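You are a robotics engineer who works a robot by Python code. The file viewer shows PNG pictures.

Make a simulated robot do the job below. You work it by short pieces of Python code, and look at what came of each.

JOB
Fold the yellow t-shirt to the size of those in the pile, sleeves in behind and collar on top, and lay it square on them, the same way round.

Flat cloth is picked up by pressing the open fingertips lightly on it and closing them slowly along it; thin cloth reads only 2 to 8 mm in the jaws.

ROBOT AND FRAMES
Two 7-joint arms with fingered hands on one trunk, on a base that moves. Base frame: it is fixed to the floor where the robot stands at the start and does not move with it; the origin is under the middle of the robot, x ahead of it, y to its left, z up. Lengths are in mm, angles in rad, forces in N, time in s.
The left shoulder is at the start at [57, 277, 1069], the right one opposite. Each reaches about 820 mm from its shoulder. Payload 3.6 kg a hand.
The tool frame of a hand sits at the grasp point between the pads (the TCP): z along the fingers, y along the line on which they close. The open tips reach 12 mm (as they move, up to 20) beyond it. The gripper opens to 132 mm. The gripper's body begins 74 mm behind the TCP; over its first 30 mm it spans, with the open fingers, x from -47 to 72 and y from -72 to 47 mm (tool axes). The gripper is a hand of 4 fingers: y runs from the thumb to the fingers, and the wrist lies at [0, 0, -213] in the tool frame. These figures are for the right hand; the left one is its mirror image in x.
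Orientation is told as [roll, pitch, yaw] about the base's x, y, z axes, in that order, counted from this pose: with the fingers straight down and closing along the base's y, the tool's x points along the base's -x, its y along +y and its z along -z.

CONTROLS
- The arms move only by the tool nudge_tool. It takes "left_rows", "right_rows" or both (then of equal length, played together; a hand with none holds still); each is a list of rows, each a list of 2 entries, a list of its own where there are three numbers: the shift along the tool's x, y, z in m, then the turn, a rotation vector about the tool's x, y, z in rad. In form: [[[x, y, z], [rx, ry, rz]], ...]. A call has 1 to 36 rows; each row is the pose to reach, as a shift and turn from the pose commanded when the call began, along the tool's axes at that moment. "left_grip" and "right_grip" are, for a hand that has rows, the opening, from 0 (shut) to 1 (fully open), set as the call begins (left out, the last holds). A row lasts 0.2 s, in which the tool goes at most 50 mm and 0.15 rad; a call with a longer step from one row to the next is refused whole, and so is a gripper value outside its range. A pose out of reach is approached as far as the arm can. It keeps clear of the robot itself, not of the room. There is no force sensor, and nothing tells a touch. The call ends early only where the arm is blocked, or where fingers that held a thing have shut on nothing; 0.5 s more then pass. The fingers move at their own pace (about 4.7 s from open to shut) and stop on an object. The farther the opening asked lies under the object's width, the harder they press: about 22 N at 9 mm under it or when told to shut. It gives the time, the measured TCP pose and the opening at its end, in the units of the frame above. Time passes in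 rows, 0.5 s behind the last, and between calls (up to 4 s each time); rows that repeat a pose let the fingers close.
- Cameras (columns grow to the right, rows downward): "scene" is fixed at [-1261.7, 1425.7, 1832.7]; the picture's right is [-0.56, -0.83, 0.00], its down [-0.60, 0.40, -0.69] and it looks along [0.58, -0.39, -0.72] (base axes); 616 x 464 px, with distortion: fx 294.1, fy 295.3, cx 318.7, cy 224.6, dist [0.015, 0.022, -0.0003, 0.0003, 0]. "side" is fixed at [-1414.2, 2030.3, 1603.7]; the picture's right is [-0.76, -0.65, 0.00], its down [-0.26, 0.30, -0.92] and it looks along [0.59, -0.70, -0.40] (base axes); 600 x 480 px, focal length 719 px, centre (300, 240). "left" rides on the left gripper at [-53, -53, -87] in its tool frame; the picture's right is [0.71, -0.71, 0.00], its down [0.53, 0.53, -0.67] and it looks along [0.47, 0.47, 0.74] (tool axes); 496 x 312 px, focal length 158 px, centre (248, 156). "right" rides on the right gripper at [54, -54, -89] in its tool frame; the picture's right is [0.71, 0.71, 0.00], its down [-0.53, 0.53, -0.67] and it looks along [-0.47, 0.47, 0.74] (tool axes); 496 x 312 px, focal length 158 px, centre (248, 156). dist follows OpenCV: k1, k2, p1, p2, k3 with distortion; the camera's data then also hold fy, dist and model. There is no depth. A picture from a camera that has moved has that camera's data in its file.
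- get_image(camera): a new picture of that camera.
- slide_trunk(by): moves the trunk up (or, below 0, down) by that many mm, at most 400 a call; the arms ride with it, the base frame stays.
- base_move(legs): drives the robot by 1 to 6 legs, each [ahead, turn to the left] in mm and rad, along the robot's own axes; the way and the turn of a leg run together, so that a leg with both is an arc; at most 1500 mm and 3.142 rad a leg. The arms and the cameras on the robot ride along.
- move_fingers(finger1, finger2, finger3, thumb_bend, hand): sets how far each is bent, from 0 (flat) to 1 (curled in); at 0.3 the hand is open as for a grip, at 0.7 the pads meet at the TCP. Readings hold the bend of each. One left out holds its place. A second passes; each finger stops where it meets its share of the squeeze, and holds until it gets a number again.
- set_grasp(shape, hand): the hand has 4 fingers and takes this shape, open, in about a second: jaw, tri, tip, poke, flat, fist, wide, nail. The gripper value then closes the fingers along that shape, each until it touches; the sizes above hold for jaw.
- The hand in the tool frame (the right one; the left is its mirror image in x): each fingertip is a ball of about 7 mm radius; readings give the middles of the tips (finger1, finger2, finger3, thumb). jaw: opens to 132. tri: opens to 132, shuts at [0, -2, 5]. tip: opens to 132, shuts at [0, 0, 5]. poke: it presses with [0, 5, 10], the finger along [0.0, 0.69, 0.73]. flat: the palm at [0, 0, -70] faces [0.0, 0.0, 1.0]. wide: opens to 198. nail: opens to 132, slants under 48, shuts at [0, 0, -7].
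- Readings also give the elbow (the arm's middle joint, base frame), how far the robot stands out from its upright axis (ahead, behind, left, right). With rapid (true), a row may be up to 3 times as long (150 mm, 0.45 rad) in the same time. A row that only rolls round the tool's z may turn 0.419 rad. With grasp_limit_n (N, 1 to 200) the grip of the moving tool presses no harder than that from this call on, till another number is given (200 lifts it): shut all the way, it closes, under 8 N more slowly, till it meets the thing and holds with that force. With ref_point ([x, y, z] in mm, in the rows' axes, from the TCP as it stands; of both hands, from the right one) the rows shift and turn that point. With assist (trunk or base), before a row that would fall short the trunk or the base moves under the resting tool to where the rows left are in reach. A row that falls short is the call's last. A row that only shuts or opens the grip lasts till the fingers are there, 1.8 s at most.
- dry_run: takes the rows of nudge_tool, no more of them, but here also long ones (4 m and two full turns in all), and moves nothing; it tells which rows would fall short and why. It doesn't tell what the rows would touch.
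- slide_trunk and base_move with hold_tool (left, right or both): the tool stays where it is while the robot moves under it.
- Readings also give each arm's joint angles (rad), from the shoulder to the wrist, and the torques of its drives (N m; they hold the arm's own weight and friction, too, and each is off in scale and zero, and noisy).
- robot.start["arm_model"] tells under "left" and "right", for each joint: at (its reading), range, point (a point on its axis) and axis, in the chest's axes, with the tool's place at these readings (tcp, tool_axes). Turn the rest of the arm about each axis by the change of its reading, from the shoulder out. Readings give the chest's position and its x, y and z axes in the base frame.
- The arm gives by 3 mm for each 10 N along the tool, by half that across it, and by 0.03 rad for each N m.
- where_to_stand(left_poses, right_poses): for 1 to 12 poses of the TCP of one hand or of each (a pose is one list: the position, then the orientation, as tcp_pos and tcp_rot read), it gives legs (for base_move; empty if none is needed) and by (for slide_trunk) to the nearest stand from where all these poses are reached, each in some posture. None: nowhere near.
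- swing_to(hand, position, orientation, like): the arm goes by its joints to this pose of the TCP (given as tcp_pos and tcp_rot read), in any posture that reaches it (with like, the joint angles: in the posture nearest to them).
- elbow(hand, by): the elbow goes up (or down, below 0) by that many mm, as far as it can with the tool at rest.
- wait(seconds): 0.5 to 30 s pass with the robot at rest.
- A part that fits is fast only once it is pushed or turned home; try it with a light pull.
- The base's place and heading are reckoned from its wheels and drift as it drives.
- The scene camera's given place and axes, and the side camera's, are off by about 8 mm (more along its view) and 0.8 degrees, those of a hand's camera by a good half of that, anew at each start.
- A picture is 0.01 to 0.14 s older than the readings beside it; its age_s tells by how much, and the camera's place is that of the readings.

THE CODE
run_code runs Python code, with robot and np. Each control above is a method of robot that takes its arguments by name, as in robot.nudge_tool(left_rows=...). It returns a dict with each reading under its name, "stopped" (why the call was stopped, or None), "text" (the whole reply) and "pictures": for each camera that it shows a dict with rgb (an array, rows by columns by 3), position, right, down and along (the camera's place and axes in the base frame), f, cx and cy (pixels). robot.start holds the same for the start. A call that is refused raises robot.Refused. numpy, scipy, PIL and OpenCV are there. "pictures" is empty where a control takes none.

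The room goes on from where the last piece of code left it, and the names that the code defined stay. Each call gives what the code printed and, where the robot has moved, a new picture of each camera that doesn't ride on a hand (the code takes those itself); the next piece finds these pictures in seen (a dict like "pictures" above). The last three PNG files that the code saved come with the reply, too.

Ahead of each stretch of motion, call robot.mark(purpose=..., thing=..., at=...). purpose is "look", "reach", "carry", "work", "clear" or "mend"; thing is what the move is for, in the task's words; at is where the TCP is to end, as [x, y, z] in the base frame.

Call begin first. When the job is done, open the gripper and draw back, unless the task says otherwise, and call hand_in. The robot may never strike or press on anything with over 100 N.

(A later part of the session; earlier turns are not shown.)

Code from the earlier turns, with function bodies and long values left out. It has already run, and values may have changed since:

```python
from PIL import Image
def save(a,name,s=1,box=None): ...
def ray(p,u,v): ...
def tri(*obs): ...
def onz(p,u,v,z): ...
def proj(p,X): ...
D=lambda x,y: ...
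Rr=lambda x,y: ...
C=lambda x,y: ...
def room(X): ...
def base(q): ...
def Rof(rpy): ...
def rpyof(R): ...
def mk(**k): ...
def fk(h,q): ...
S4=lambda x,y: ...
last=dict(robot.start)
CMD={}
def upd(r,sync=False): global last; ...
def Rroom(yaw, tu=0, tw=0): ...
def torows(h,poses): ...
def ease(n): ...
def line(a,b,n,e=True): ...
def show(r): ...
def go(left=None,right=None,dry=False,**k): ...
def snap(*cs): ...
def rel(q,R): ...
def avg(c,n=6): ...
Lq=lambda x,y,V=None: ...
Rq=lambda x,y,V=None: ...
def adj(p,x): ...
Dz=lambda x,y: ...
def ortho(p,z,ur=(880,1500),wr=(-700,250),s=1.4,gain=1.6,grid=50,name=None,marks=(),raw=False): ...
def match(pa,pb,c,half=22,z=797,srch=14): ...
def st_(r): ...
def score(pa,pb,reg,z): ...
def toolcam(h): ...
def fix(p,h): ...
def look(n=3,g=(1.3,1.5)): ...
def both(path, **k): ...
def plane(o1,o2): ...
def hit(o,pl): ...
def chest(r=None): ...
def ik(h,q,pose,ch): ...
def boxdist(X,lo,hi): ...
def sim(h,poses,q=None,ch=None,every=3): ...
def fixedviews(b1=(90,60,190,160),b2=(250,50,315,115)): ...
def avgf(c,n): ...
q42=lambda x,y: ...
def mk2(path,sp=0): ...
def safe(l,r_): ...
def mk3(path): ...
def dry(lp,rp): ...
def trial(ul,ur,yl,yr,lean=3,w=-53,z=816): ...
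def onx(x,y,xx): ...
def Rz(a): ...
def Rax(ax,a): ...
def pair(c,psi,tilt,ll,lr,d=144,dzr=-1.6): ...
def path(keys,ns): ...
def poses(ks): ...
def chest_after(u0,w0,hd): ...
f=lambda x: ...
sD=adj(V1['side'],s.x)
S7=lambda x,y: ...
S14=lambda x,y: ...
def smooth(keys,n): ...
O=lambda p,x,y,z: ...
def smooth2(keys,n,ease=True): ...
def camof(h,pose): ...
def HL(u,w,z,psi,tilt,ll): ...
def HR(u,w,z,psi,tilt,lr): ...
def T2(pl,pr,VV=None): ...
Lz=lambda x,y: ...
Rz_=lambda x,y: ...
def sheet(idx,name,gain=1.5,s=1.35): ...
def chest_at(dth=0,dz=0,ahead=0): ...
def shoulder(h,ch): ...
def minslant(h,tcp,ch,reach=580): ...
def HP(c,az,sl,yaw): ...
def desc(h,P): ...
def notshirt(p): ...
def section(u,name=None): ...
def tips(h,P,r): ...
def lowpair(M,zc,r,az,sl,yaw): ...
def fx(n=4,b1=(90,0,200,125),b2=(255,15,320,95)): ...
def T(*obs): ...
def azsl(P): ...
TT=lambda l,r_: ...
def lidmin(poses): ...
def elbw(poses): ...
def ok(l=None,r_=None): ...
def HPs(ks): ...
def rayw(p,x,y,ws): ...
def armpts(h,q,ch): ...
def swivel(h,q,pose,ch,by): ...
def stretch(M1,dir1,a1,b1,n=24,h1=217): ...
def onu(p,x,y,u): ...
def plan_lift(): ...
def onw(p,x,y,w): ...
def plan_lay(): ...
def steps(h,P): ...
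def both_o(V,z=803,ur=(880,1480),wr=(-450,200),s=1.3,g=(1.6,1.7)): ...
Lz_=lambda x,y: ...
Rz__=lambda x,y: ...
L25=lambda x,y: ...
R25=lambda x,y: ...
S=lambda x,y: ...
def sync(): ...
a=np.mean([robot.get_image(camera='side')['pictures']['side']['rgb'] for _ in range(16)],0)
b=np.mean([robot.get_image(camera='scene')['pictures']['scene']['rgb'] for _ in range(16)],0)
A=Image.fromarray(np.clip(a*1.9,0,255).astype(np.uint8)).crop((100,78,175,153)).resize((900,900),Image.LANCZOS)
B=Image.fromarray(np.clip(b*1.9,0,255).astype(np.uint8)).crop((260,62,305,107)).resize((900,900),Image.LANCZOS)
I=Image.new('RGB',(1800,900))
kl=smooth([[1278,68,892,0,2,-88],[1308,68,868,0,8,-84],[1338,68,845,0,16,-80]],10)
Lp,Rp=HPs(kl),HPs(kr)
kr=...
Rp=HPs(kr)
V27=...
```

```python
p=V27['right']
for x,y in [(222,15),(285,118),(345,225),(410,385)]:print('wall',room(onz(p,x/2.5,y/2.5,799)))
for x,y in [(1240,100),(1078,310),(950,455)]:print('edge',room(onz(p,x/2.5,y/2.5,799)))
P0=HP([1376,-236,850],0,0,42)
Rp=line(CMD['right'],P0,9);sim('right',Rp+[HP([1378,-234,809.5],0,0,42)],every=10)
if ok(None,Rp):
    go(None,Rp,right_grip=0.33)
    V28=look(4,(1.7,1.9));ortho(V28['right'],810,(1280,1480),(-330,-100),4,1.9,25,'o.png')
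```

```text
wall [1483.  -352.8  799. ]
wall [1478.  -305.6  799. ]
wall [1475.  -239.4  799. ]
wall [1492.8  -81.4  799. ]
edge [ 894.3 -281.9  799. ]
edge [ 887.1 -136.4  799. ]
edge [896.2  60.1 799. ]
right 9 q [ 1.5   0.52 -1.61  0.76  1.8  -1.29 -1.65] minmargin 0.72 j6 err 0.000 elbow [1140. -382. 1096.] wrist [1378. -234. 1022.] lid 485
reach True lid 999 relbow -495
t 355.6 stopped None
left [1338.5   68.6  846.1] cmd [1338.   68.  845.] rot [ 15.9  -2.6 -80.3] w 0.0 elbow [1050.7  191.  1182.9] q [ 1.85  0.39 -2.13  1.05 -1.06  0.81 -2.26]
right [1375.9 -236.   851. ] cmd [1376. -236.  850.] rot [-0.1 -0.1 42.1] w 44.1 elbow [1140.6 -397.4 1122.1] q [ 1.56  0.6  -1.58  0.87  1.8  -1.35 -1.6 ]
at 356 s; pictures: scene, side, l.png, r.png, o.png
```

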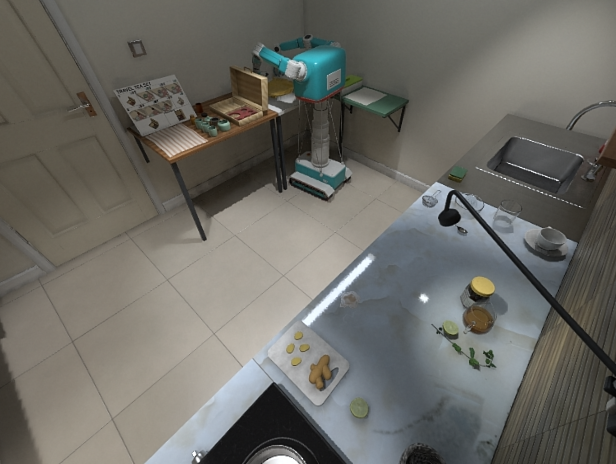

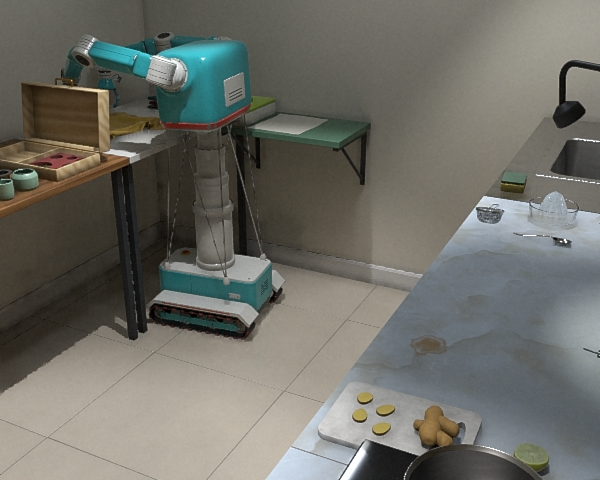

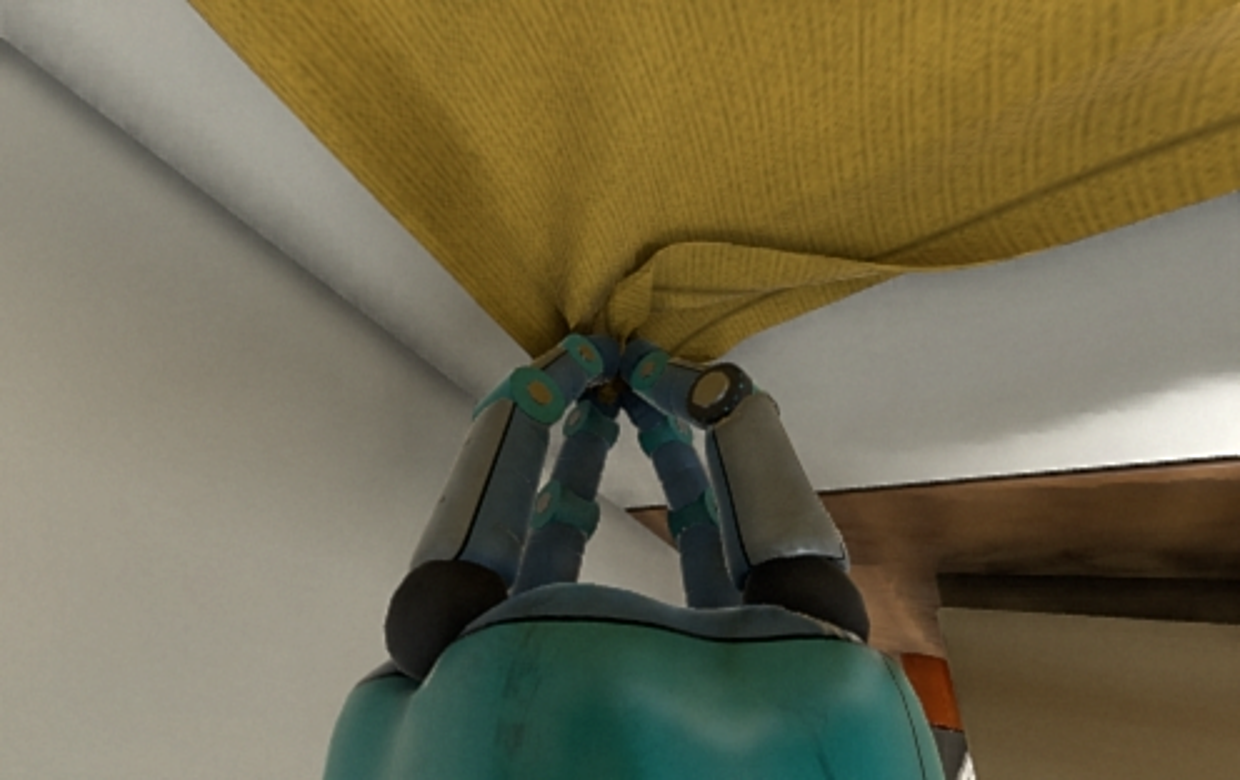

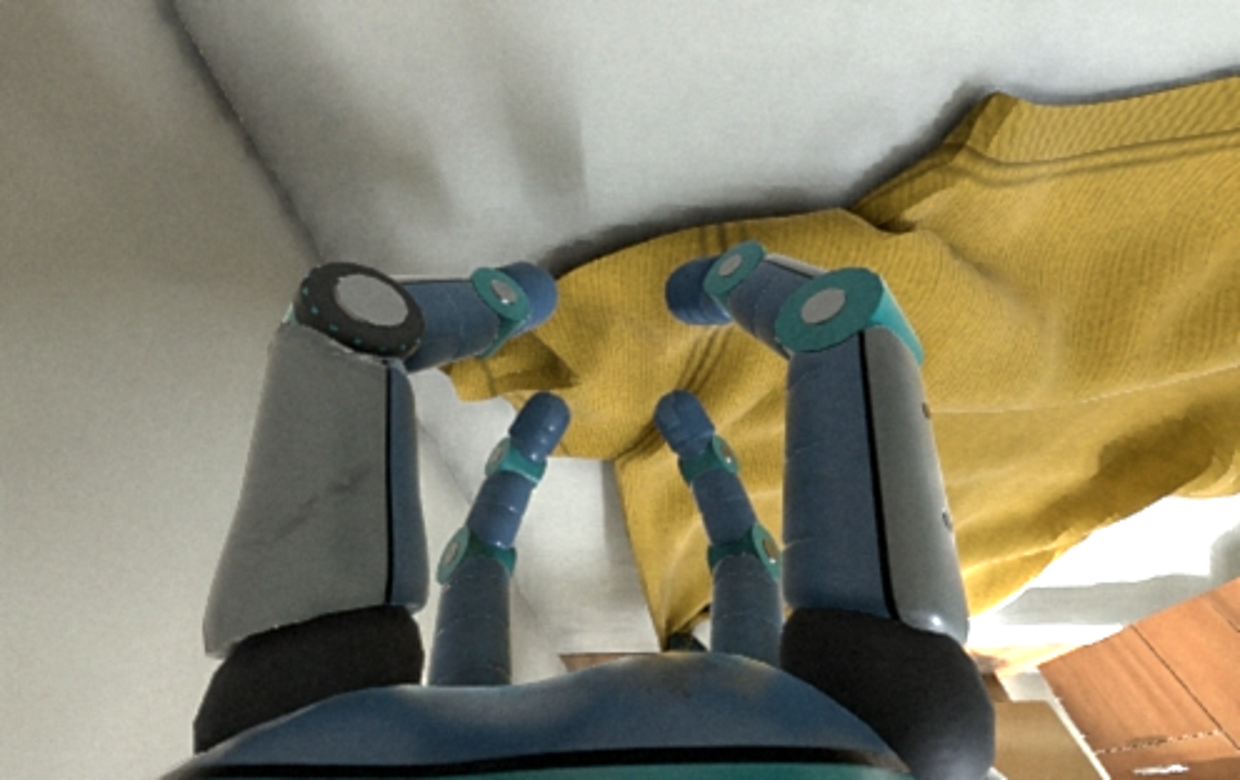

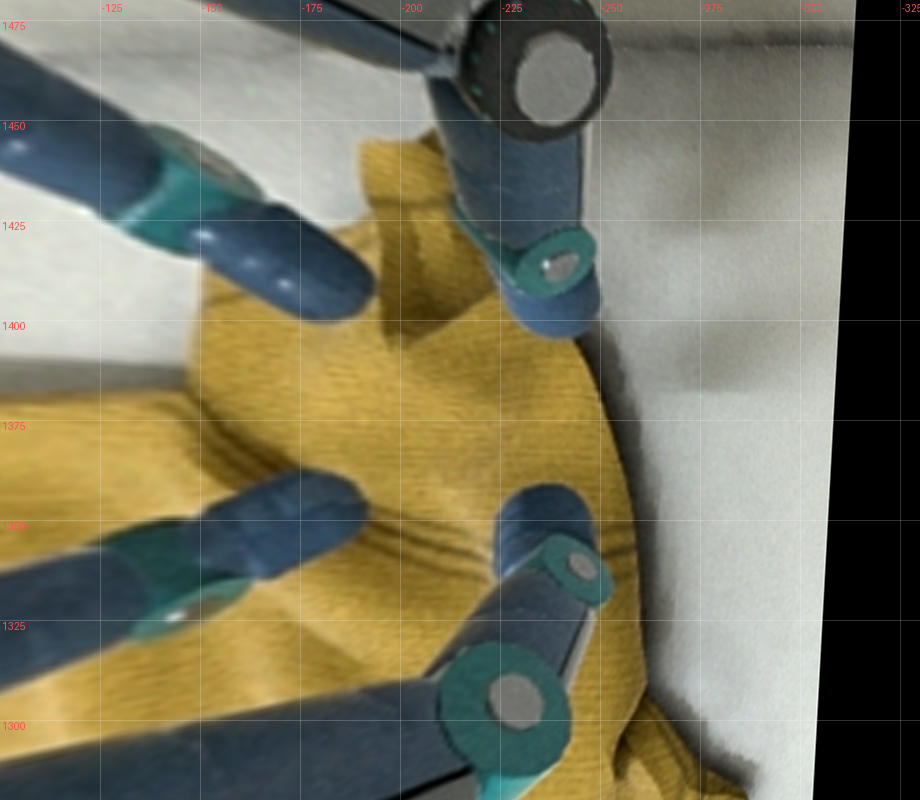

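```python
P1=HP([1388,-233,809.5],0,0,48)
Rp=line(CMD['right'],P1,5)
if ok(None,Rp):
    go(None,Rp)
    Rp=[P1]*10+line(P1,HP([1388,-250,850],0,0,48),5)
    go(None,Rp,right_grip=0.0);print(last['right_fingertips'],last['left_joint torques'],last['right_joint torques'])
    V29=look(3,(1.7,1.9))
```

```text
reach True lid 999 relbow -392
t 357.2 stopped None
left [1338.2   68.8  846.3] cmd [1338.   68.  845.] rot [ 15.9  -2.7 -80.3] w 0.0 elbow [1050.8  190.8 1181.9] q [ 1.85  0.39 -2.13  1.05 -1.06  0.81 -2.26]
right [1387.8 -232.9  812.1] cmd [1388.  -233.   809.5] rot [ 0.3  0.1 48.1] w 43.7 elbow [1139.1 -367.2 1089. ] q [ 1.49  0.47 -1.56  0.64  1.78 -1.33 -1.82]
t 362.8 stopped None
left [1338.6   68.5  846.2] cmd [1338.   68.  845.] rot [ 15.9  -2.7 -80.3] w 0.0 elbow [1050.8  190.8 1181.9] q [ 1.86  0.39 -2.13  1.05 -1.06  0.82 -2.26]
right [1387.5 -249.   850.7] cmd [1388. -250.  850.] rot [ 0.2  0.1 48.1] w 1.2 elbow [1140.8 -392.3 1118.1] q [ 1.56  0.58 -1.59  0.78  1.83 -1.36 -1.78]
[[10.5, 0.2, 6.1], [-0.2, 7.9, 6.5], [-9.1, 0.1, 6.0], [0.5, -7.9, 5.3]] [15.64, 5.81, 2.44, -3.85, -0.16, -0.02, 0.01] [15.32, 6.65, 4.06, -0.62, -0.4, -0.25, -0.05]
at 363 s; pictures: scene, side, l.png, r.png
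```

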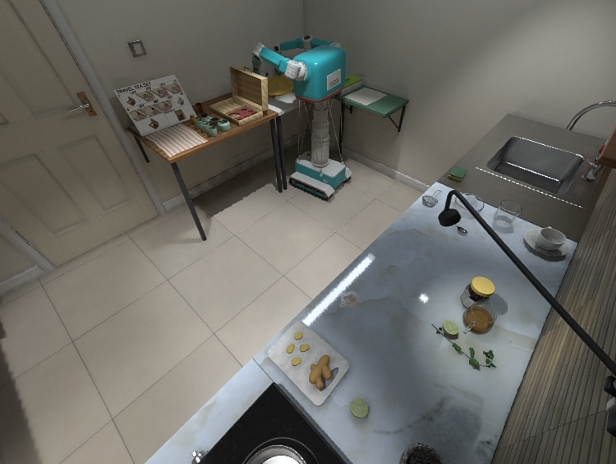

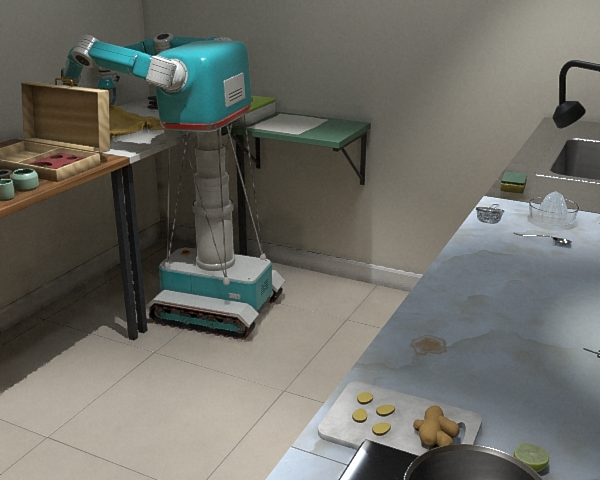

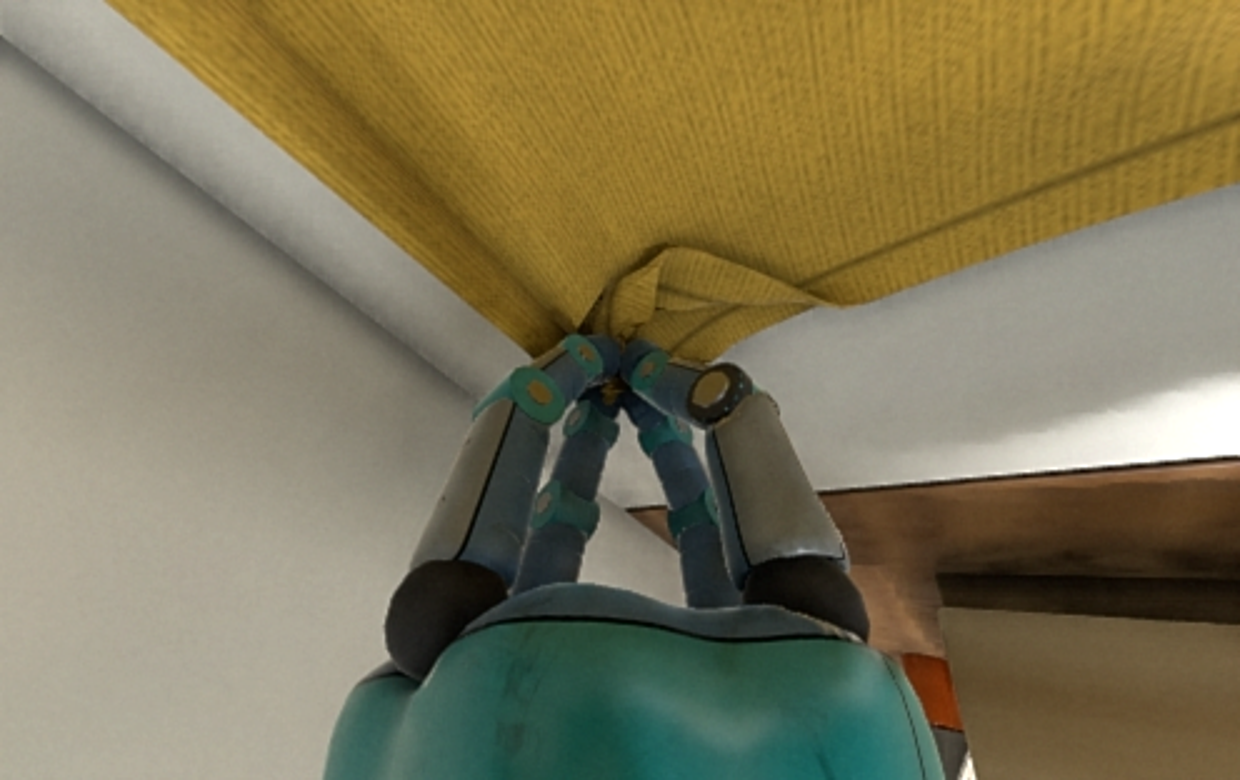

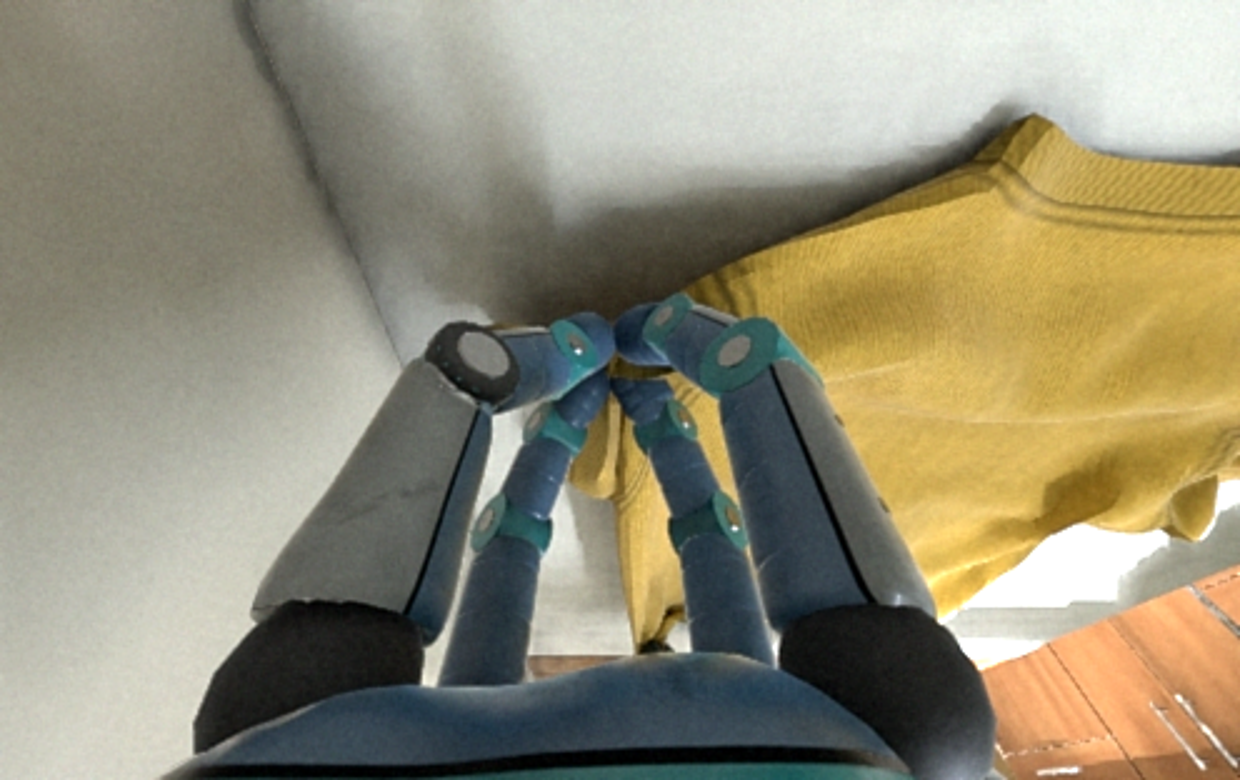

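```python
V29=look(8,(1.7,1.9));both_o(V29,804,(1000,1470),(-350,170),1.7,(1.7,1.8))
p=V29['right']
for z in (802,810):print('neck tip',room(onz(p,1035/2.5,113/2.5,z)),'collar',room(onz(p,1235/2.5,168/2.5,z)))
print(T((p,1035/2.5,113/2.5),(V28['right'],997/2.5,92/2.5)))
```

```text
neck tip [1277.4 -305.6  802. ] collar [1209.3 -295.7  802. ]
neck tip [1284.5 -306.3  810. ] collar [1220.5 -297.1  810. ]
(array([1327., -303.,  866.]), [9.1, 9.1])
at 363 s; pictures: l.png, r.png, o.png
```

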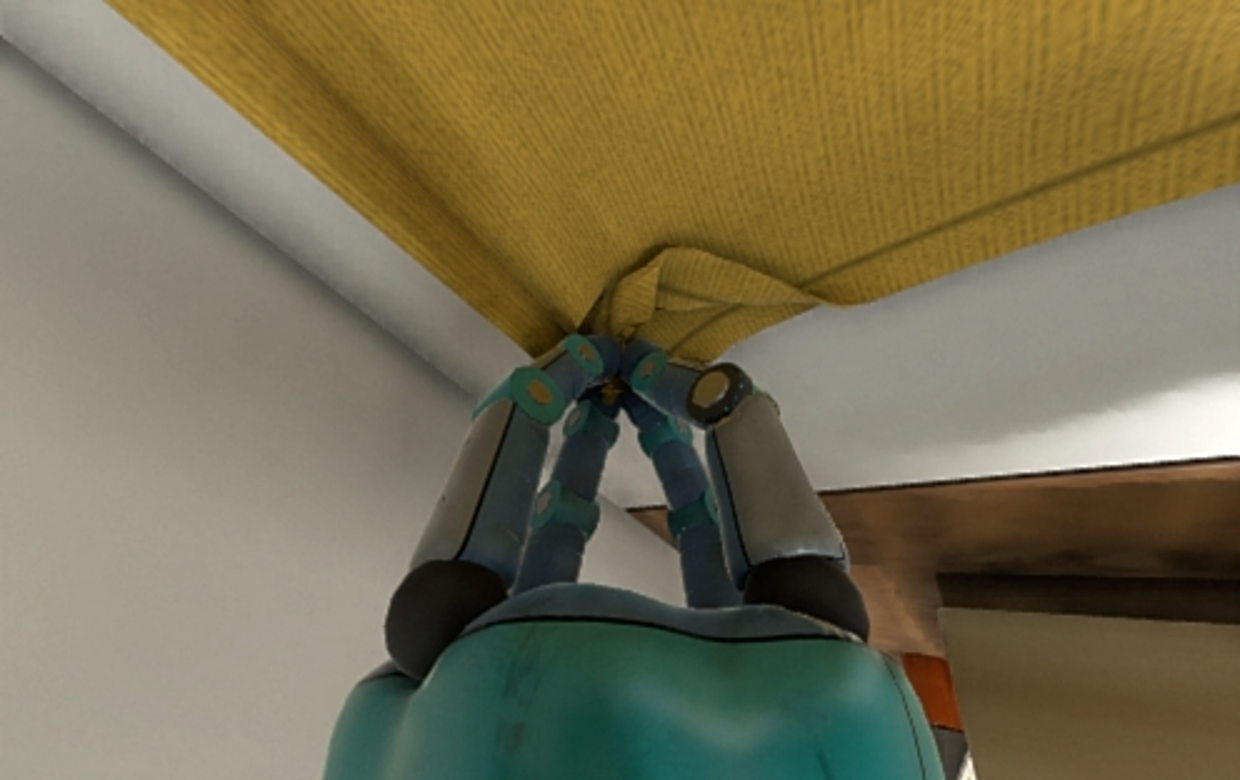

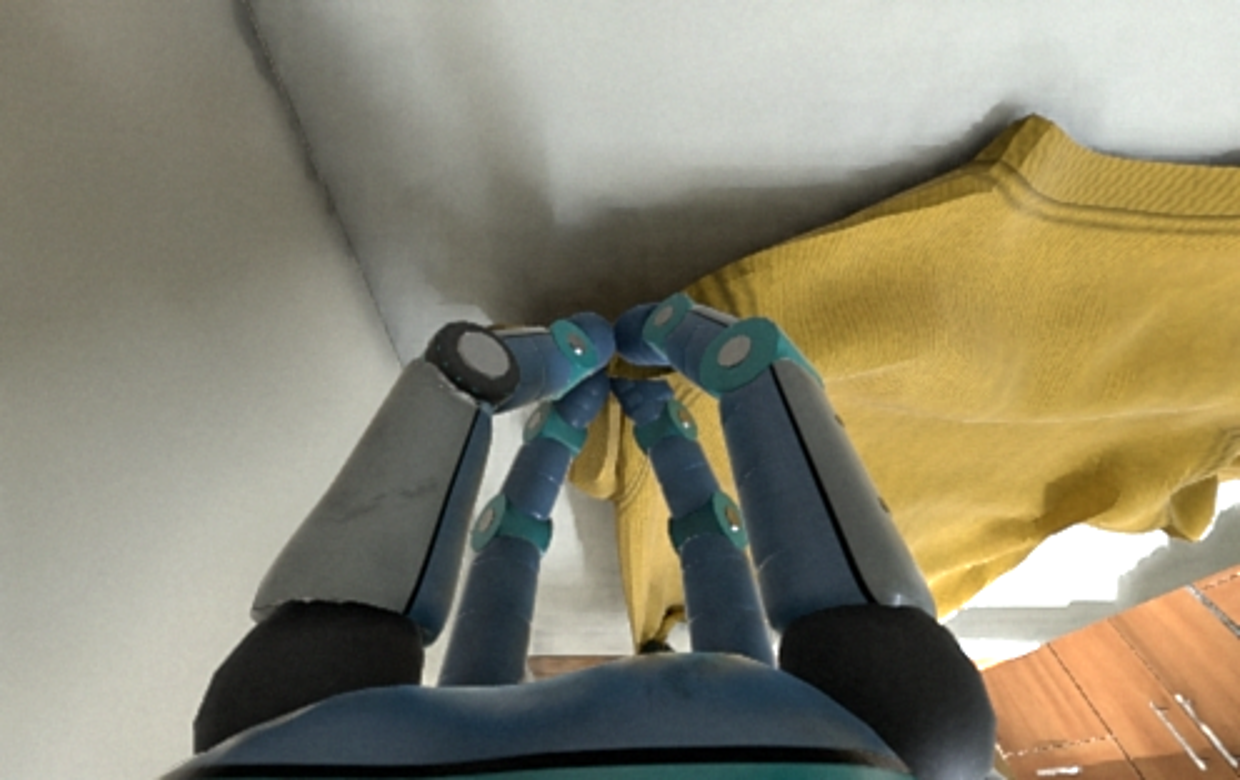

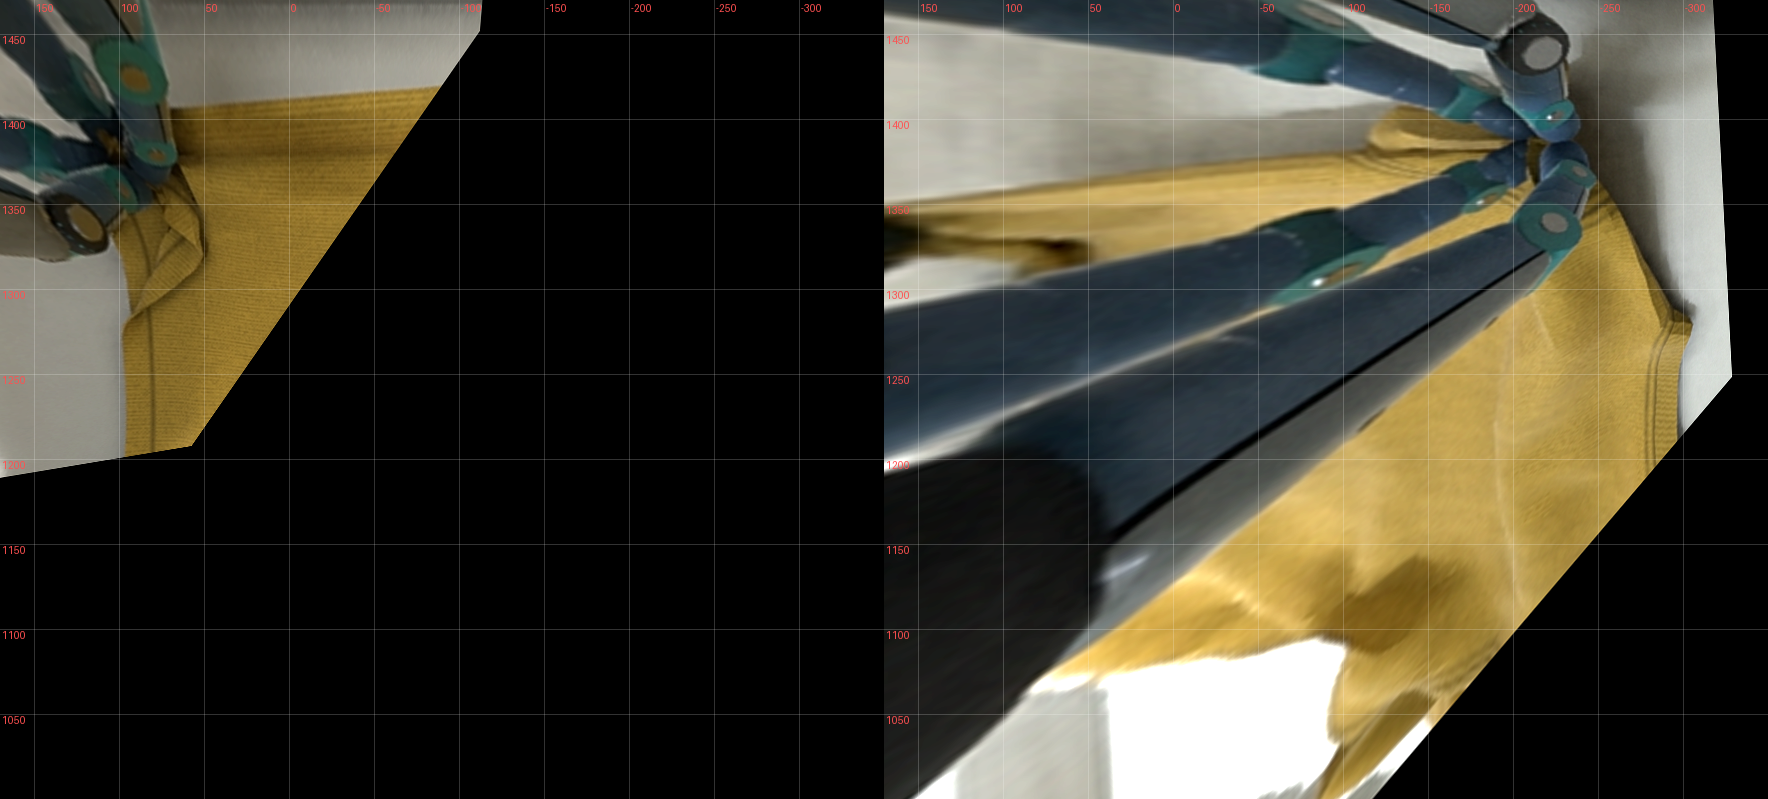

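```python
kl=smooth([[1338,68,845,0,16,-80],[1312,66,866,0,17,-78],[1275,63,868,0,18,-76],[1243,60,852,0,19,-74],[1226,58,832,0,20,-72]],16)
kr=smooth([[1388,-250,850,0,0,48],[1352,-253,872,0,6,48],[1312,-256,874,0,12,48],[1278,-259,856,0,18,48],[1258,-261,833,0,24,48]],16)
Lp,Rp=HPs(kl),HPs(kr);print([round(np.linalg.norm(a[0]-b[0])) for a,b in zip(Lp,Rp)],steps('left',Lp),steps('right',Rp))
sim('left',Lp,every=4);sim('right',Rp,every=8)
if ok(Lp,Rp):
    robot.mark(purpose='work',thing='yellow t-shirt far side',at=[float(x) for x in Rp[-1][0]])
    go(Lp,Rp)
    V30=look(6,(1.7,1.9));both_o(V30,808,(1000,1470),(-350,170),1.7,(1.7,1.8))
```

```text
[322, 322, 322, 322, 322, 321, 321, 321, 321, 321, 321, 321, 321, 321, 321, 321] (np.float64(14.5), np.float64(0.015)) (np.float64(15.1), np.float64(0.039))
left 3 q [ 1.92  0.43 -2.15  1.18 -1.08  0.77 -2.16] minmargin 0.41 j3 err 0.000 elbow [1045.  198. 1204.] wrist [1262.   67. 1064.] lid 119
left 7 q [ 2.06  0.48 -2.26  1.49 -1.17  0.62 -1.88] minmargin 0.31 j3 err 0.000 elbow [1029.  200. 1251.] wrist [1209.   63. 1070.] lid 139
left 11 q [ 2.15  0.42 -2.41  1.69 -1.32  0.43 -1.54] minmargin 0.16 j3 err 0.000 elbow [1022.  174. 1270.] wrist [1165.   59. 1045.] lid 150
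left 15 q [ 2.18  0.36 -2.47  1.72 -1.4   0.35 -1.38] minmargin 0.10 j3 err 0.000 elbow [1022.  156. 1271.] wrist [1153.   58. 1032.] lid 155
right 7 q [ 1.65  0.93 -1.68  1.61  1.56 -1.14 -1.23] minmargin 0.87 j6 err 0.000 elbow [1119. -487. 1173.] wrist [1268. -256. 1082.] lid 501
right 15 q [ 1.6   0.99 -1.78  1.99  1.08 -1.08 -0.73] minmargin 0.52 j4 err 0.000 elbow [1111. -510. 1163.] wrist [1171. -261. 1028.] lid 506
reach True lid 102 relbow -510
t 366.7 stopped None
left [1226.5   58.4  833.3] cmd [1226.   58.  832.] rot [ 19.1  -5.8 -73.1] w 0.0 elbow [1030.4  220.7 1240.1] q [ 2.    0.54 -2.2   1.73 -1.64  0.63 -1.35]
right [1257.7 -260.5  833.4] cmd [1258. -261.  833.] rot [-18.  -15.6  50.6] w 1.2 elbow [1110.  -511.4 1163. ] q [ 1.59  1.   -1.77  1.99  1.08 -1.09 -0.74]
at 367 s; pictures: scene, side, l.png, r.png, o.png
```

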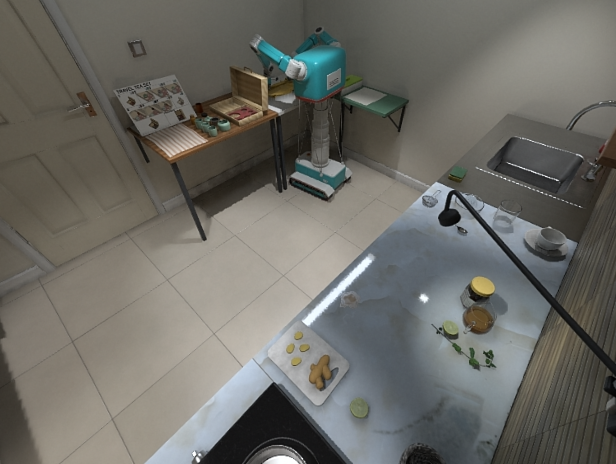

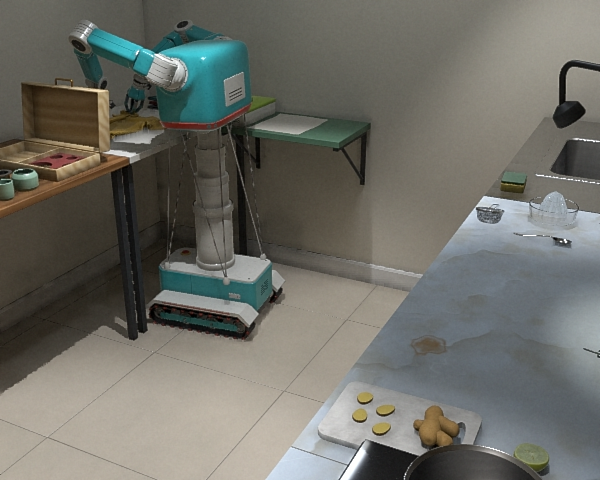

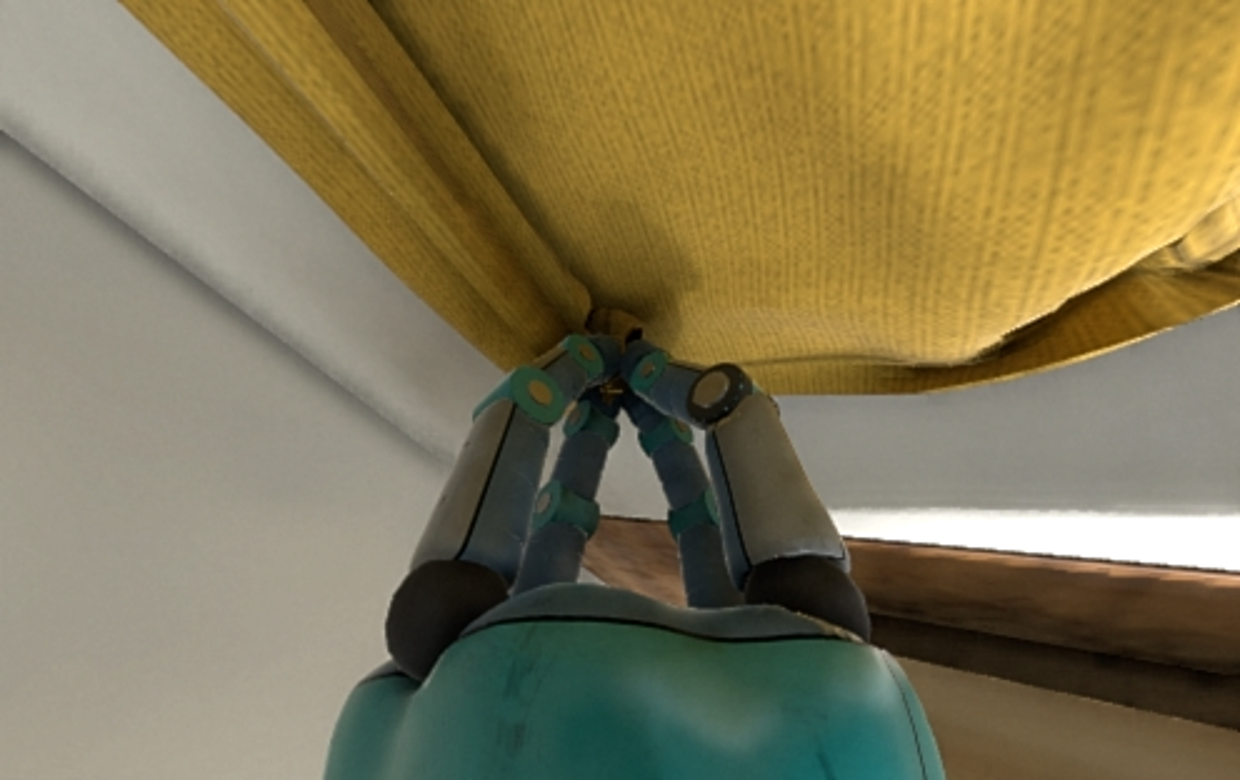

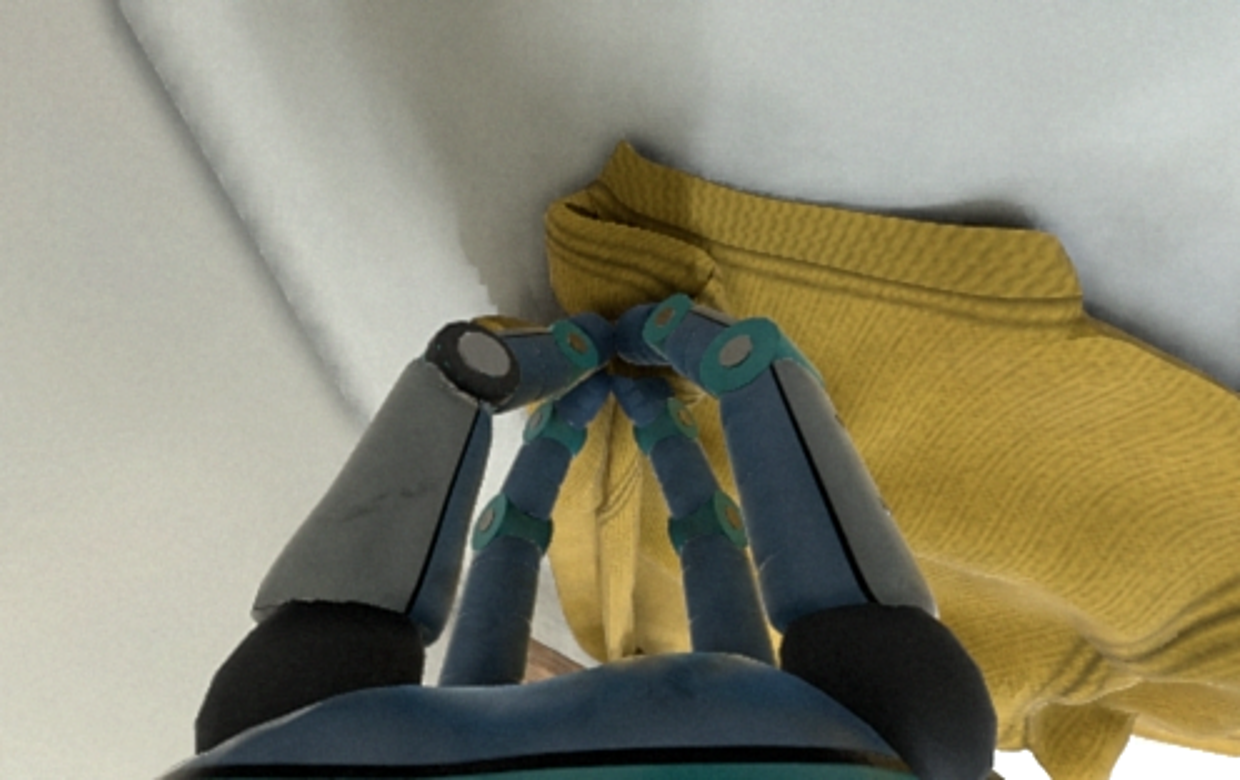

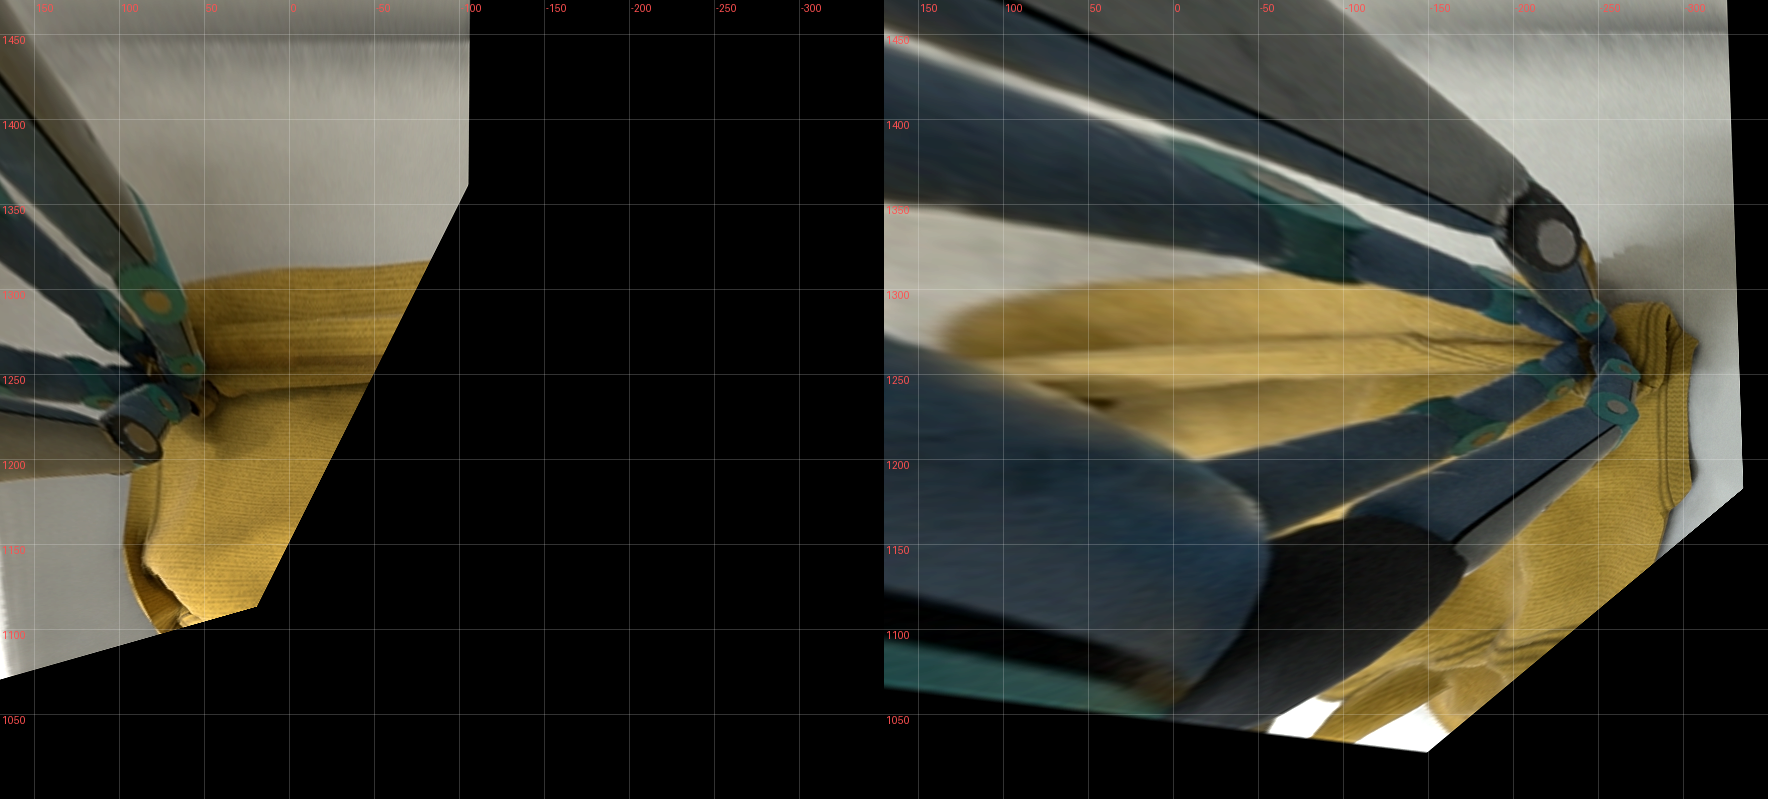

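```python
kr=smooth([[1258,-261,833,0,24,48],[1300,-250,868,0,16,48],[1350,-234,866,0,8,48],[1340,-236,846,0,6,48],[1322,-242,832,0,4,48]],14)
Rp=HPs(kr);print([round(np.linalg.norm(CMD['left'][0]-b[0])) for b in Rp],steps('right',Rp))
if ok(None,Rp):
    robot.mark(purpose='mend',thing='yellow t-shirt far sleeve',at=[float(x) for x in Rp[-1][0]])
    go(None,Rp)
    kr=[[1322,-242,832,0,4,48]]*4+smooth([[1322,-242,832,0,4,48],[1326,-242,875,0,2,48],[1345,-236,915,0,0,48]],7)
    go(None,HPs(kr),right_grip=0.33)
    V31=look(6,(1.7,1.9));ortho(V31['right'],808,(1130,1470),(-340,0),2.8,1.8,25,'o.png')
```

```text
[320, 320, 319, 319, 319, 319, 319, 318, 316, 315, 315, 315, 315, 315] (np.float64(24.8), np.float64(0.063))
reach True lid 999 relbow -510
t 369.7 stopped None
left [1226.6   58.4  833.3] cmd [1226.   58.  832.] rot [ 19.1  -5.8 -72.9] w 0.0 elbow [1030.4  220.7 1240.1] q [ 2.    0.54 -2.2   1.73 -1.64  0.63 -1.35]
right [1321.6 -242.2  832.9] cmd [1322. -242.  832.] rot [-2.9 -2.7 48.2] w 1.2 elbow [1132.7 -454.1 1139.9] q [ 1.56  0.79 -1.66  1.36  1.69 -1.19 -1.4 ]
t 373.0 stopped None
left [1226.6   58.5  833.2] cmd [1226.   58.  832.] rot [ 19.1  -5.8 -72.9] w 0.0 elbow [1030.5  221.8 1240.1] q [ 2.    0.54 -2.2   1.73 -1.64  0.63 -1.35]
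right [1344.6 -236.1  915.8] cmd [1345. -236.  915.] rot [-0.3 -0.1 48.1] w 44.9 elbow [1133.2 -431.7 1171.9] q [ 1.68  0.75 -1.6   1.15  1.85 -1.4  -1.56]
at 373 s; pictures: scene, side, l.png, r.png, o.png
```

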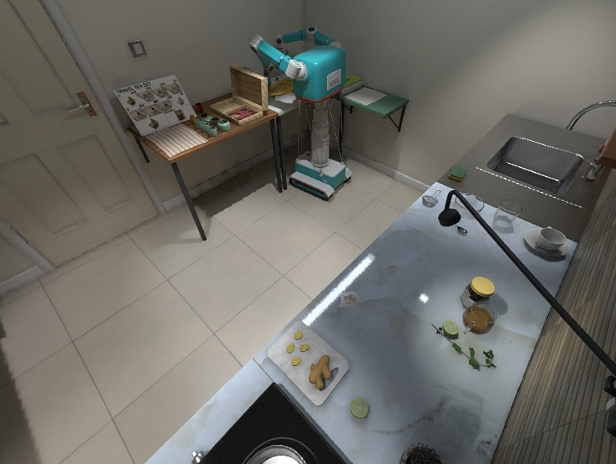

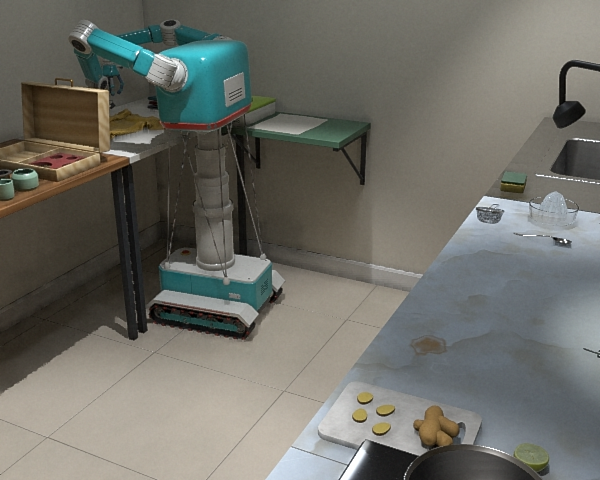

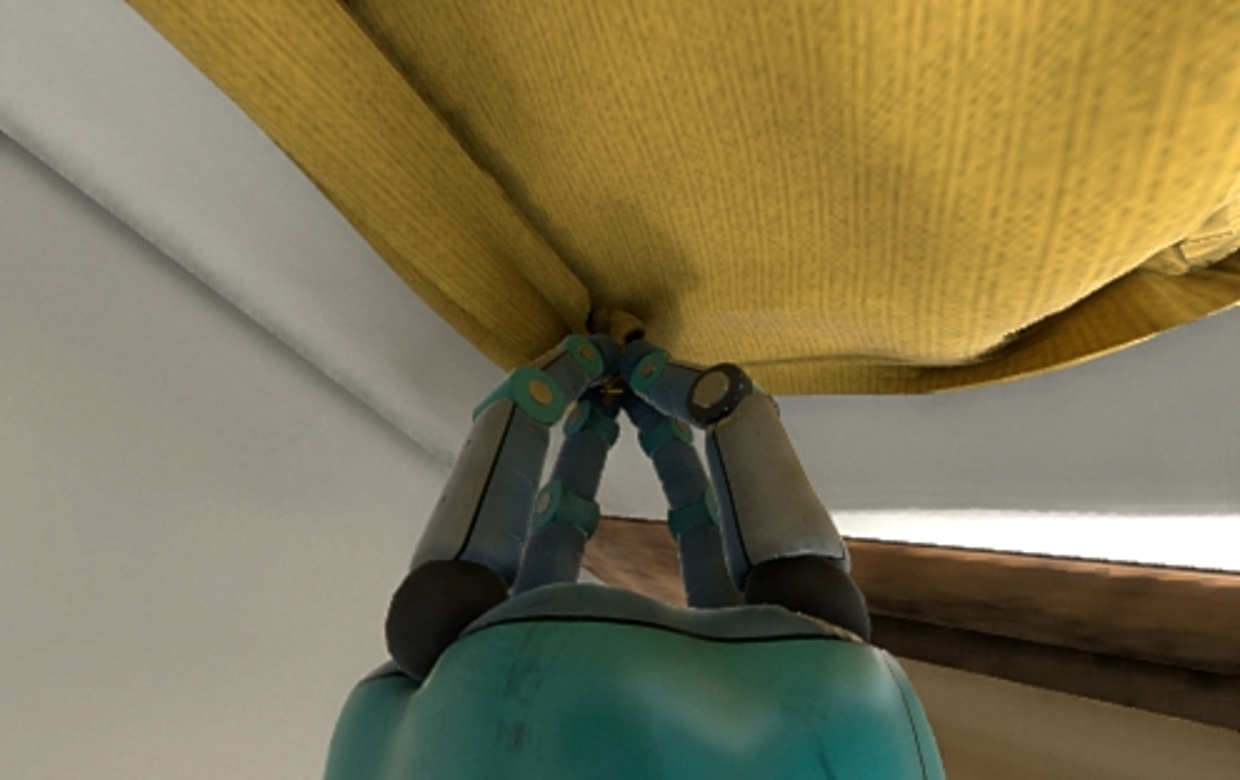

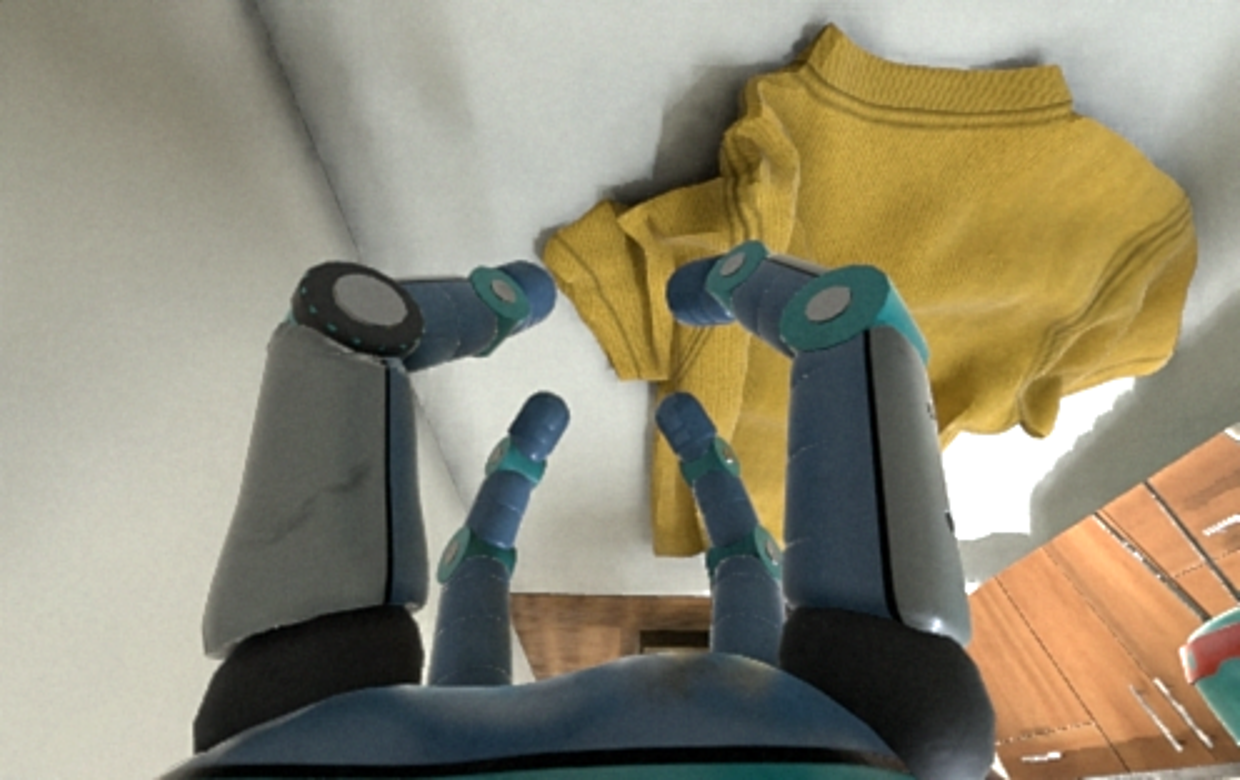

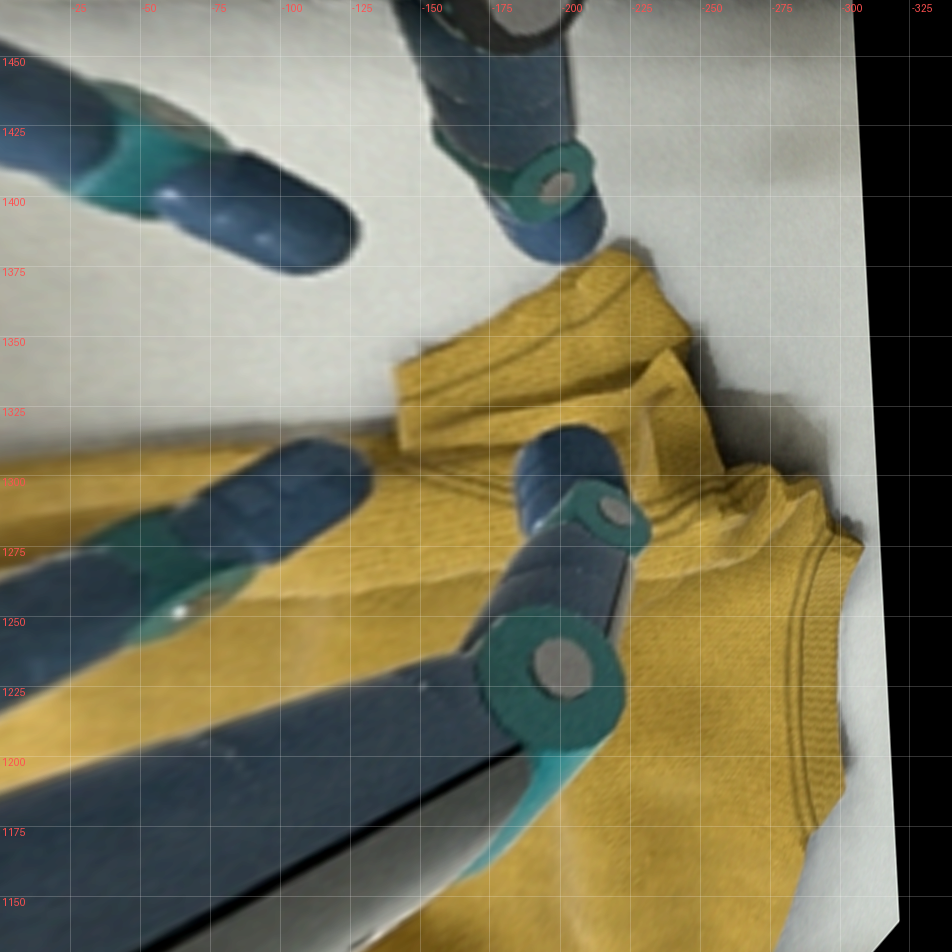

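```python
V32=look(3)
both_o(V32,803,(980,1480),(-400,150),1.5)
show(last)
```

```text
t 373.0 stopped None
left [1226.6   58.5  833.2] cmd [1226.   58.  832.] rot [ 19.1  -5.8 -72.9] w 0.0 elbow [1030.5  221.8 1240.1] q [ 2.    0.54 -2.2   1.73 -1.64  0.63 -1.35]
right [1344.6 -236.1  915.8] cmd [1345. -236.  915.] rot [-0.3 -0.1 48.1] w 44.9 elbow [1133.2 -431.7 1171.9] q [ 1.68  0.75 -1.6   1.15  1.85 -1.4  -1.56]
at 373 s; pictures: l.png, r.png, o.png
```

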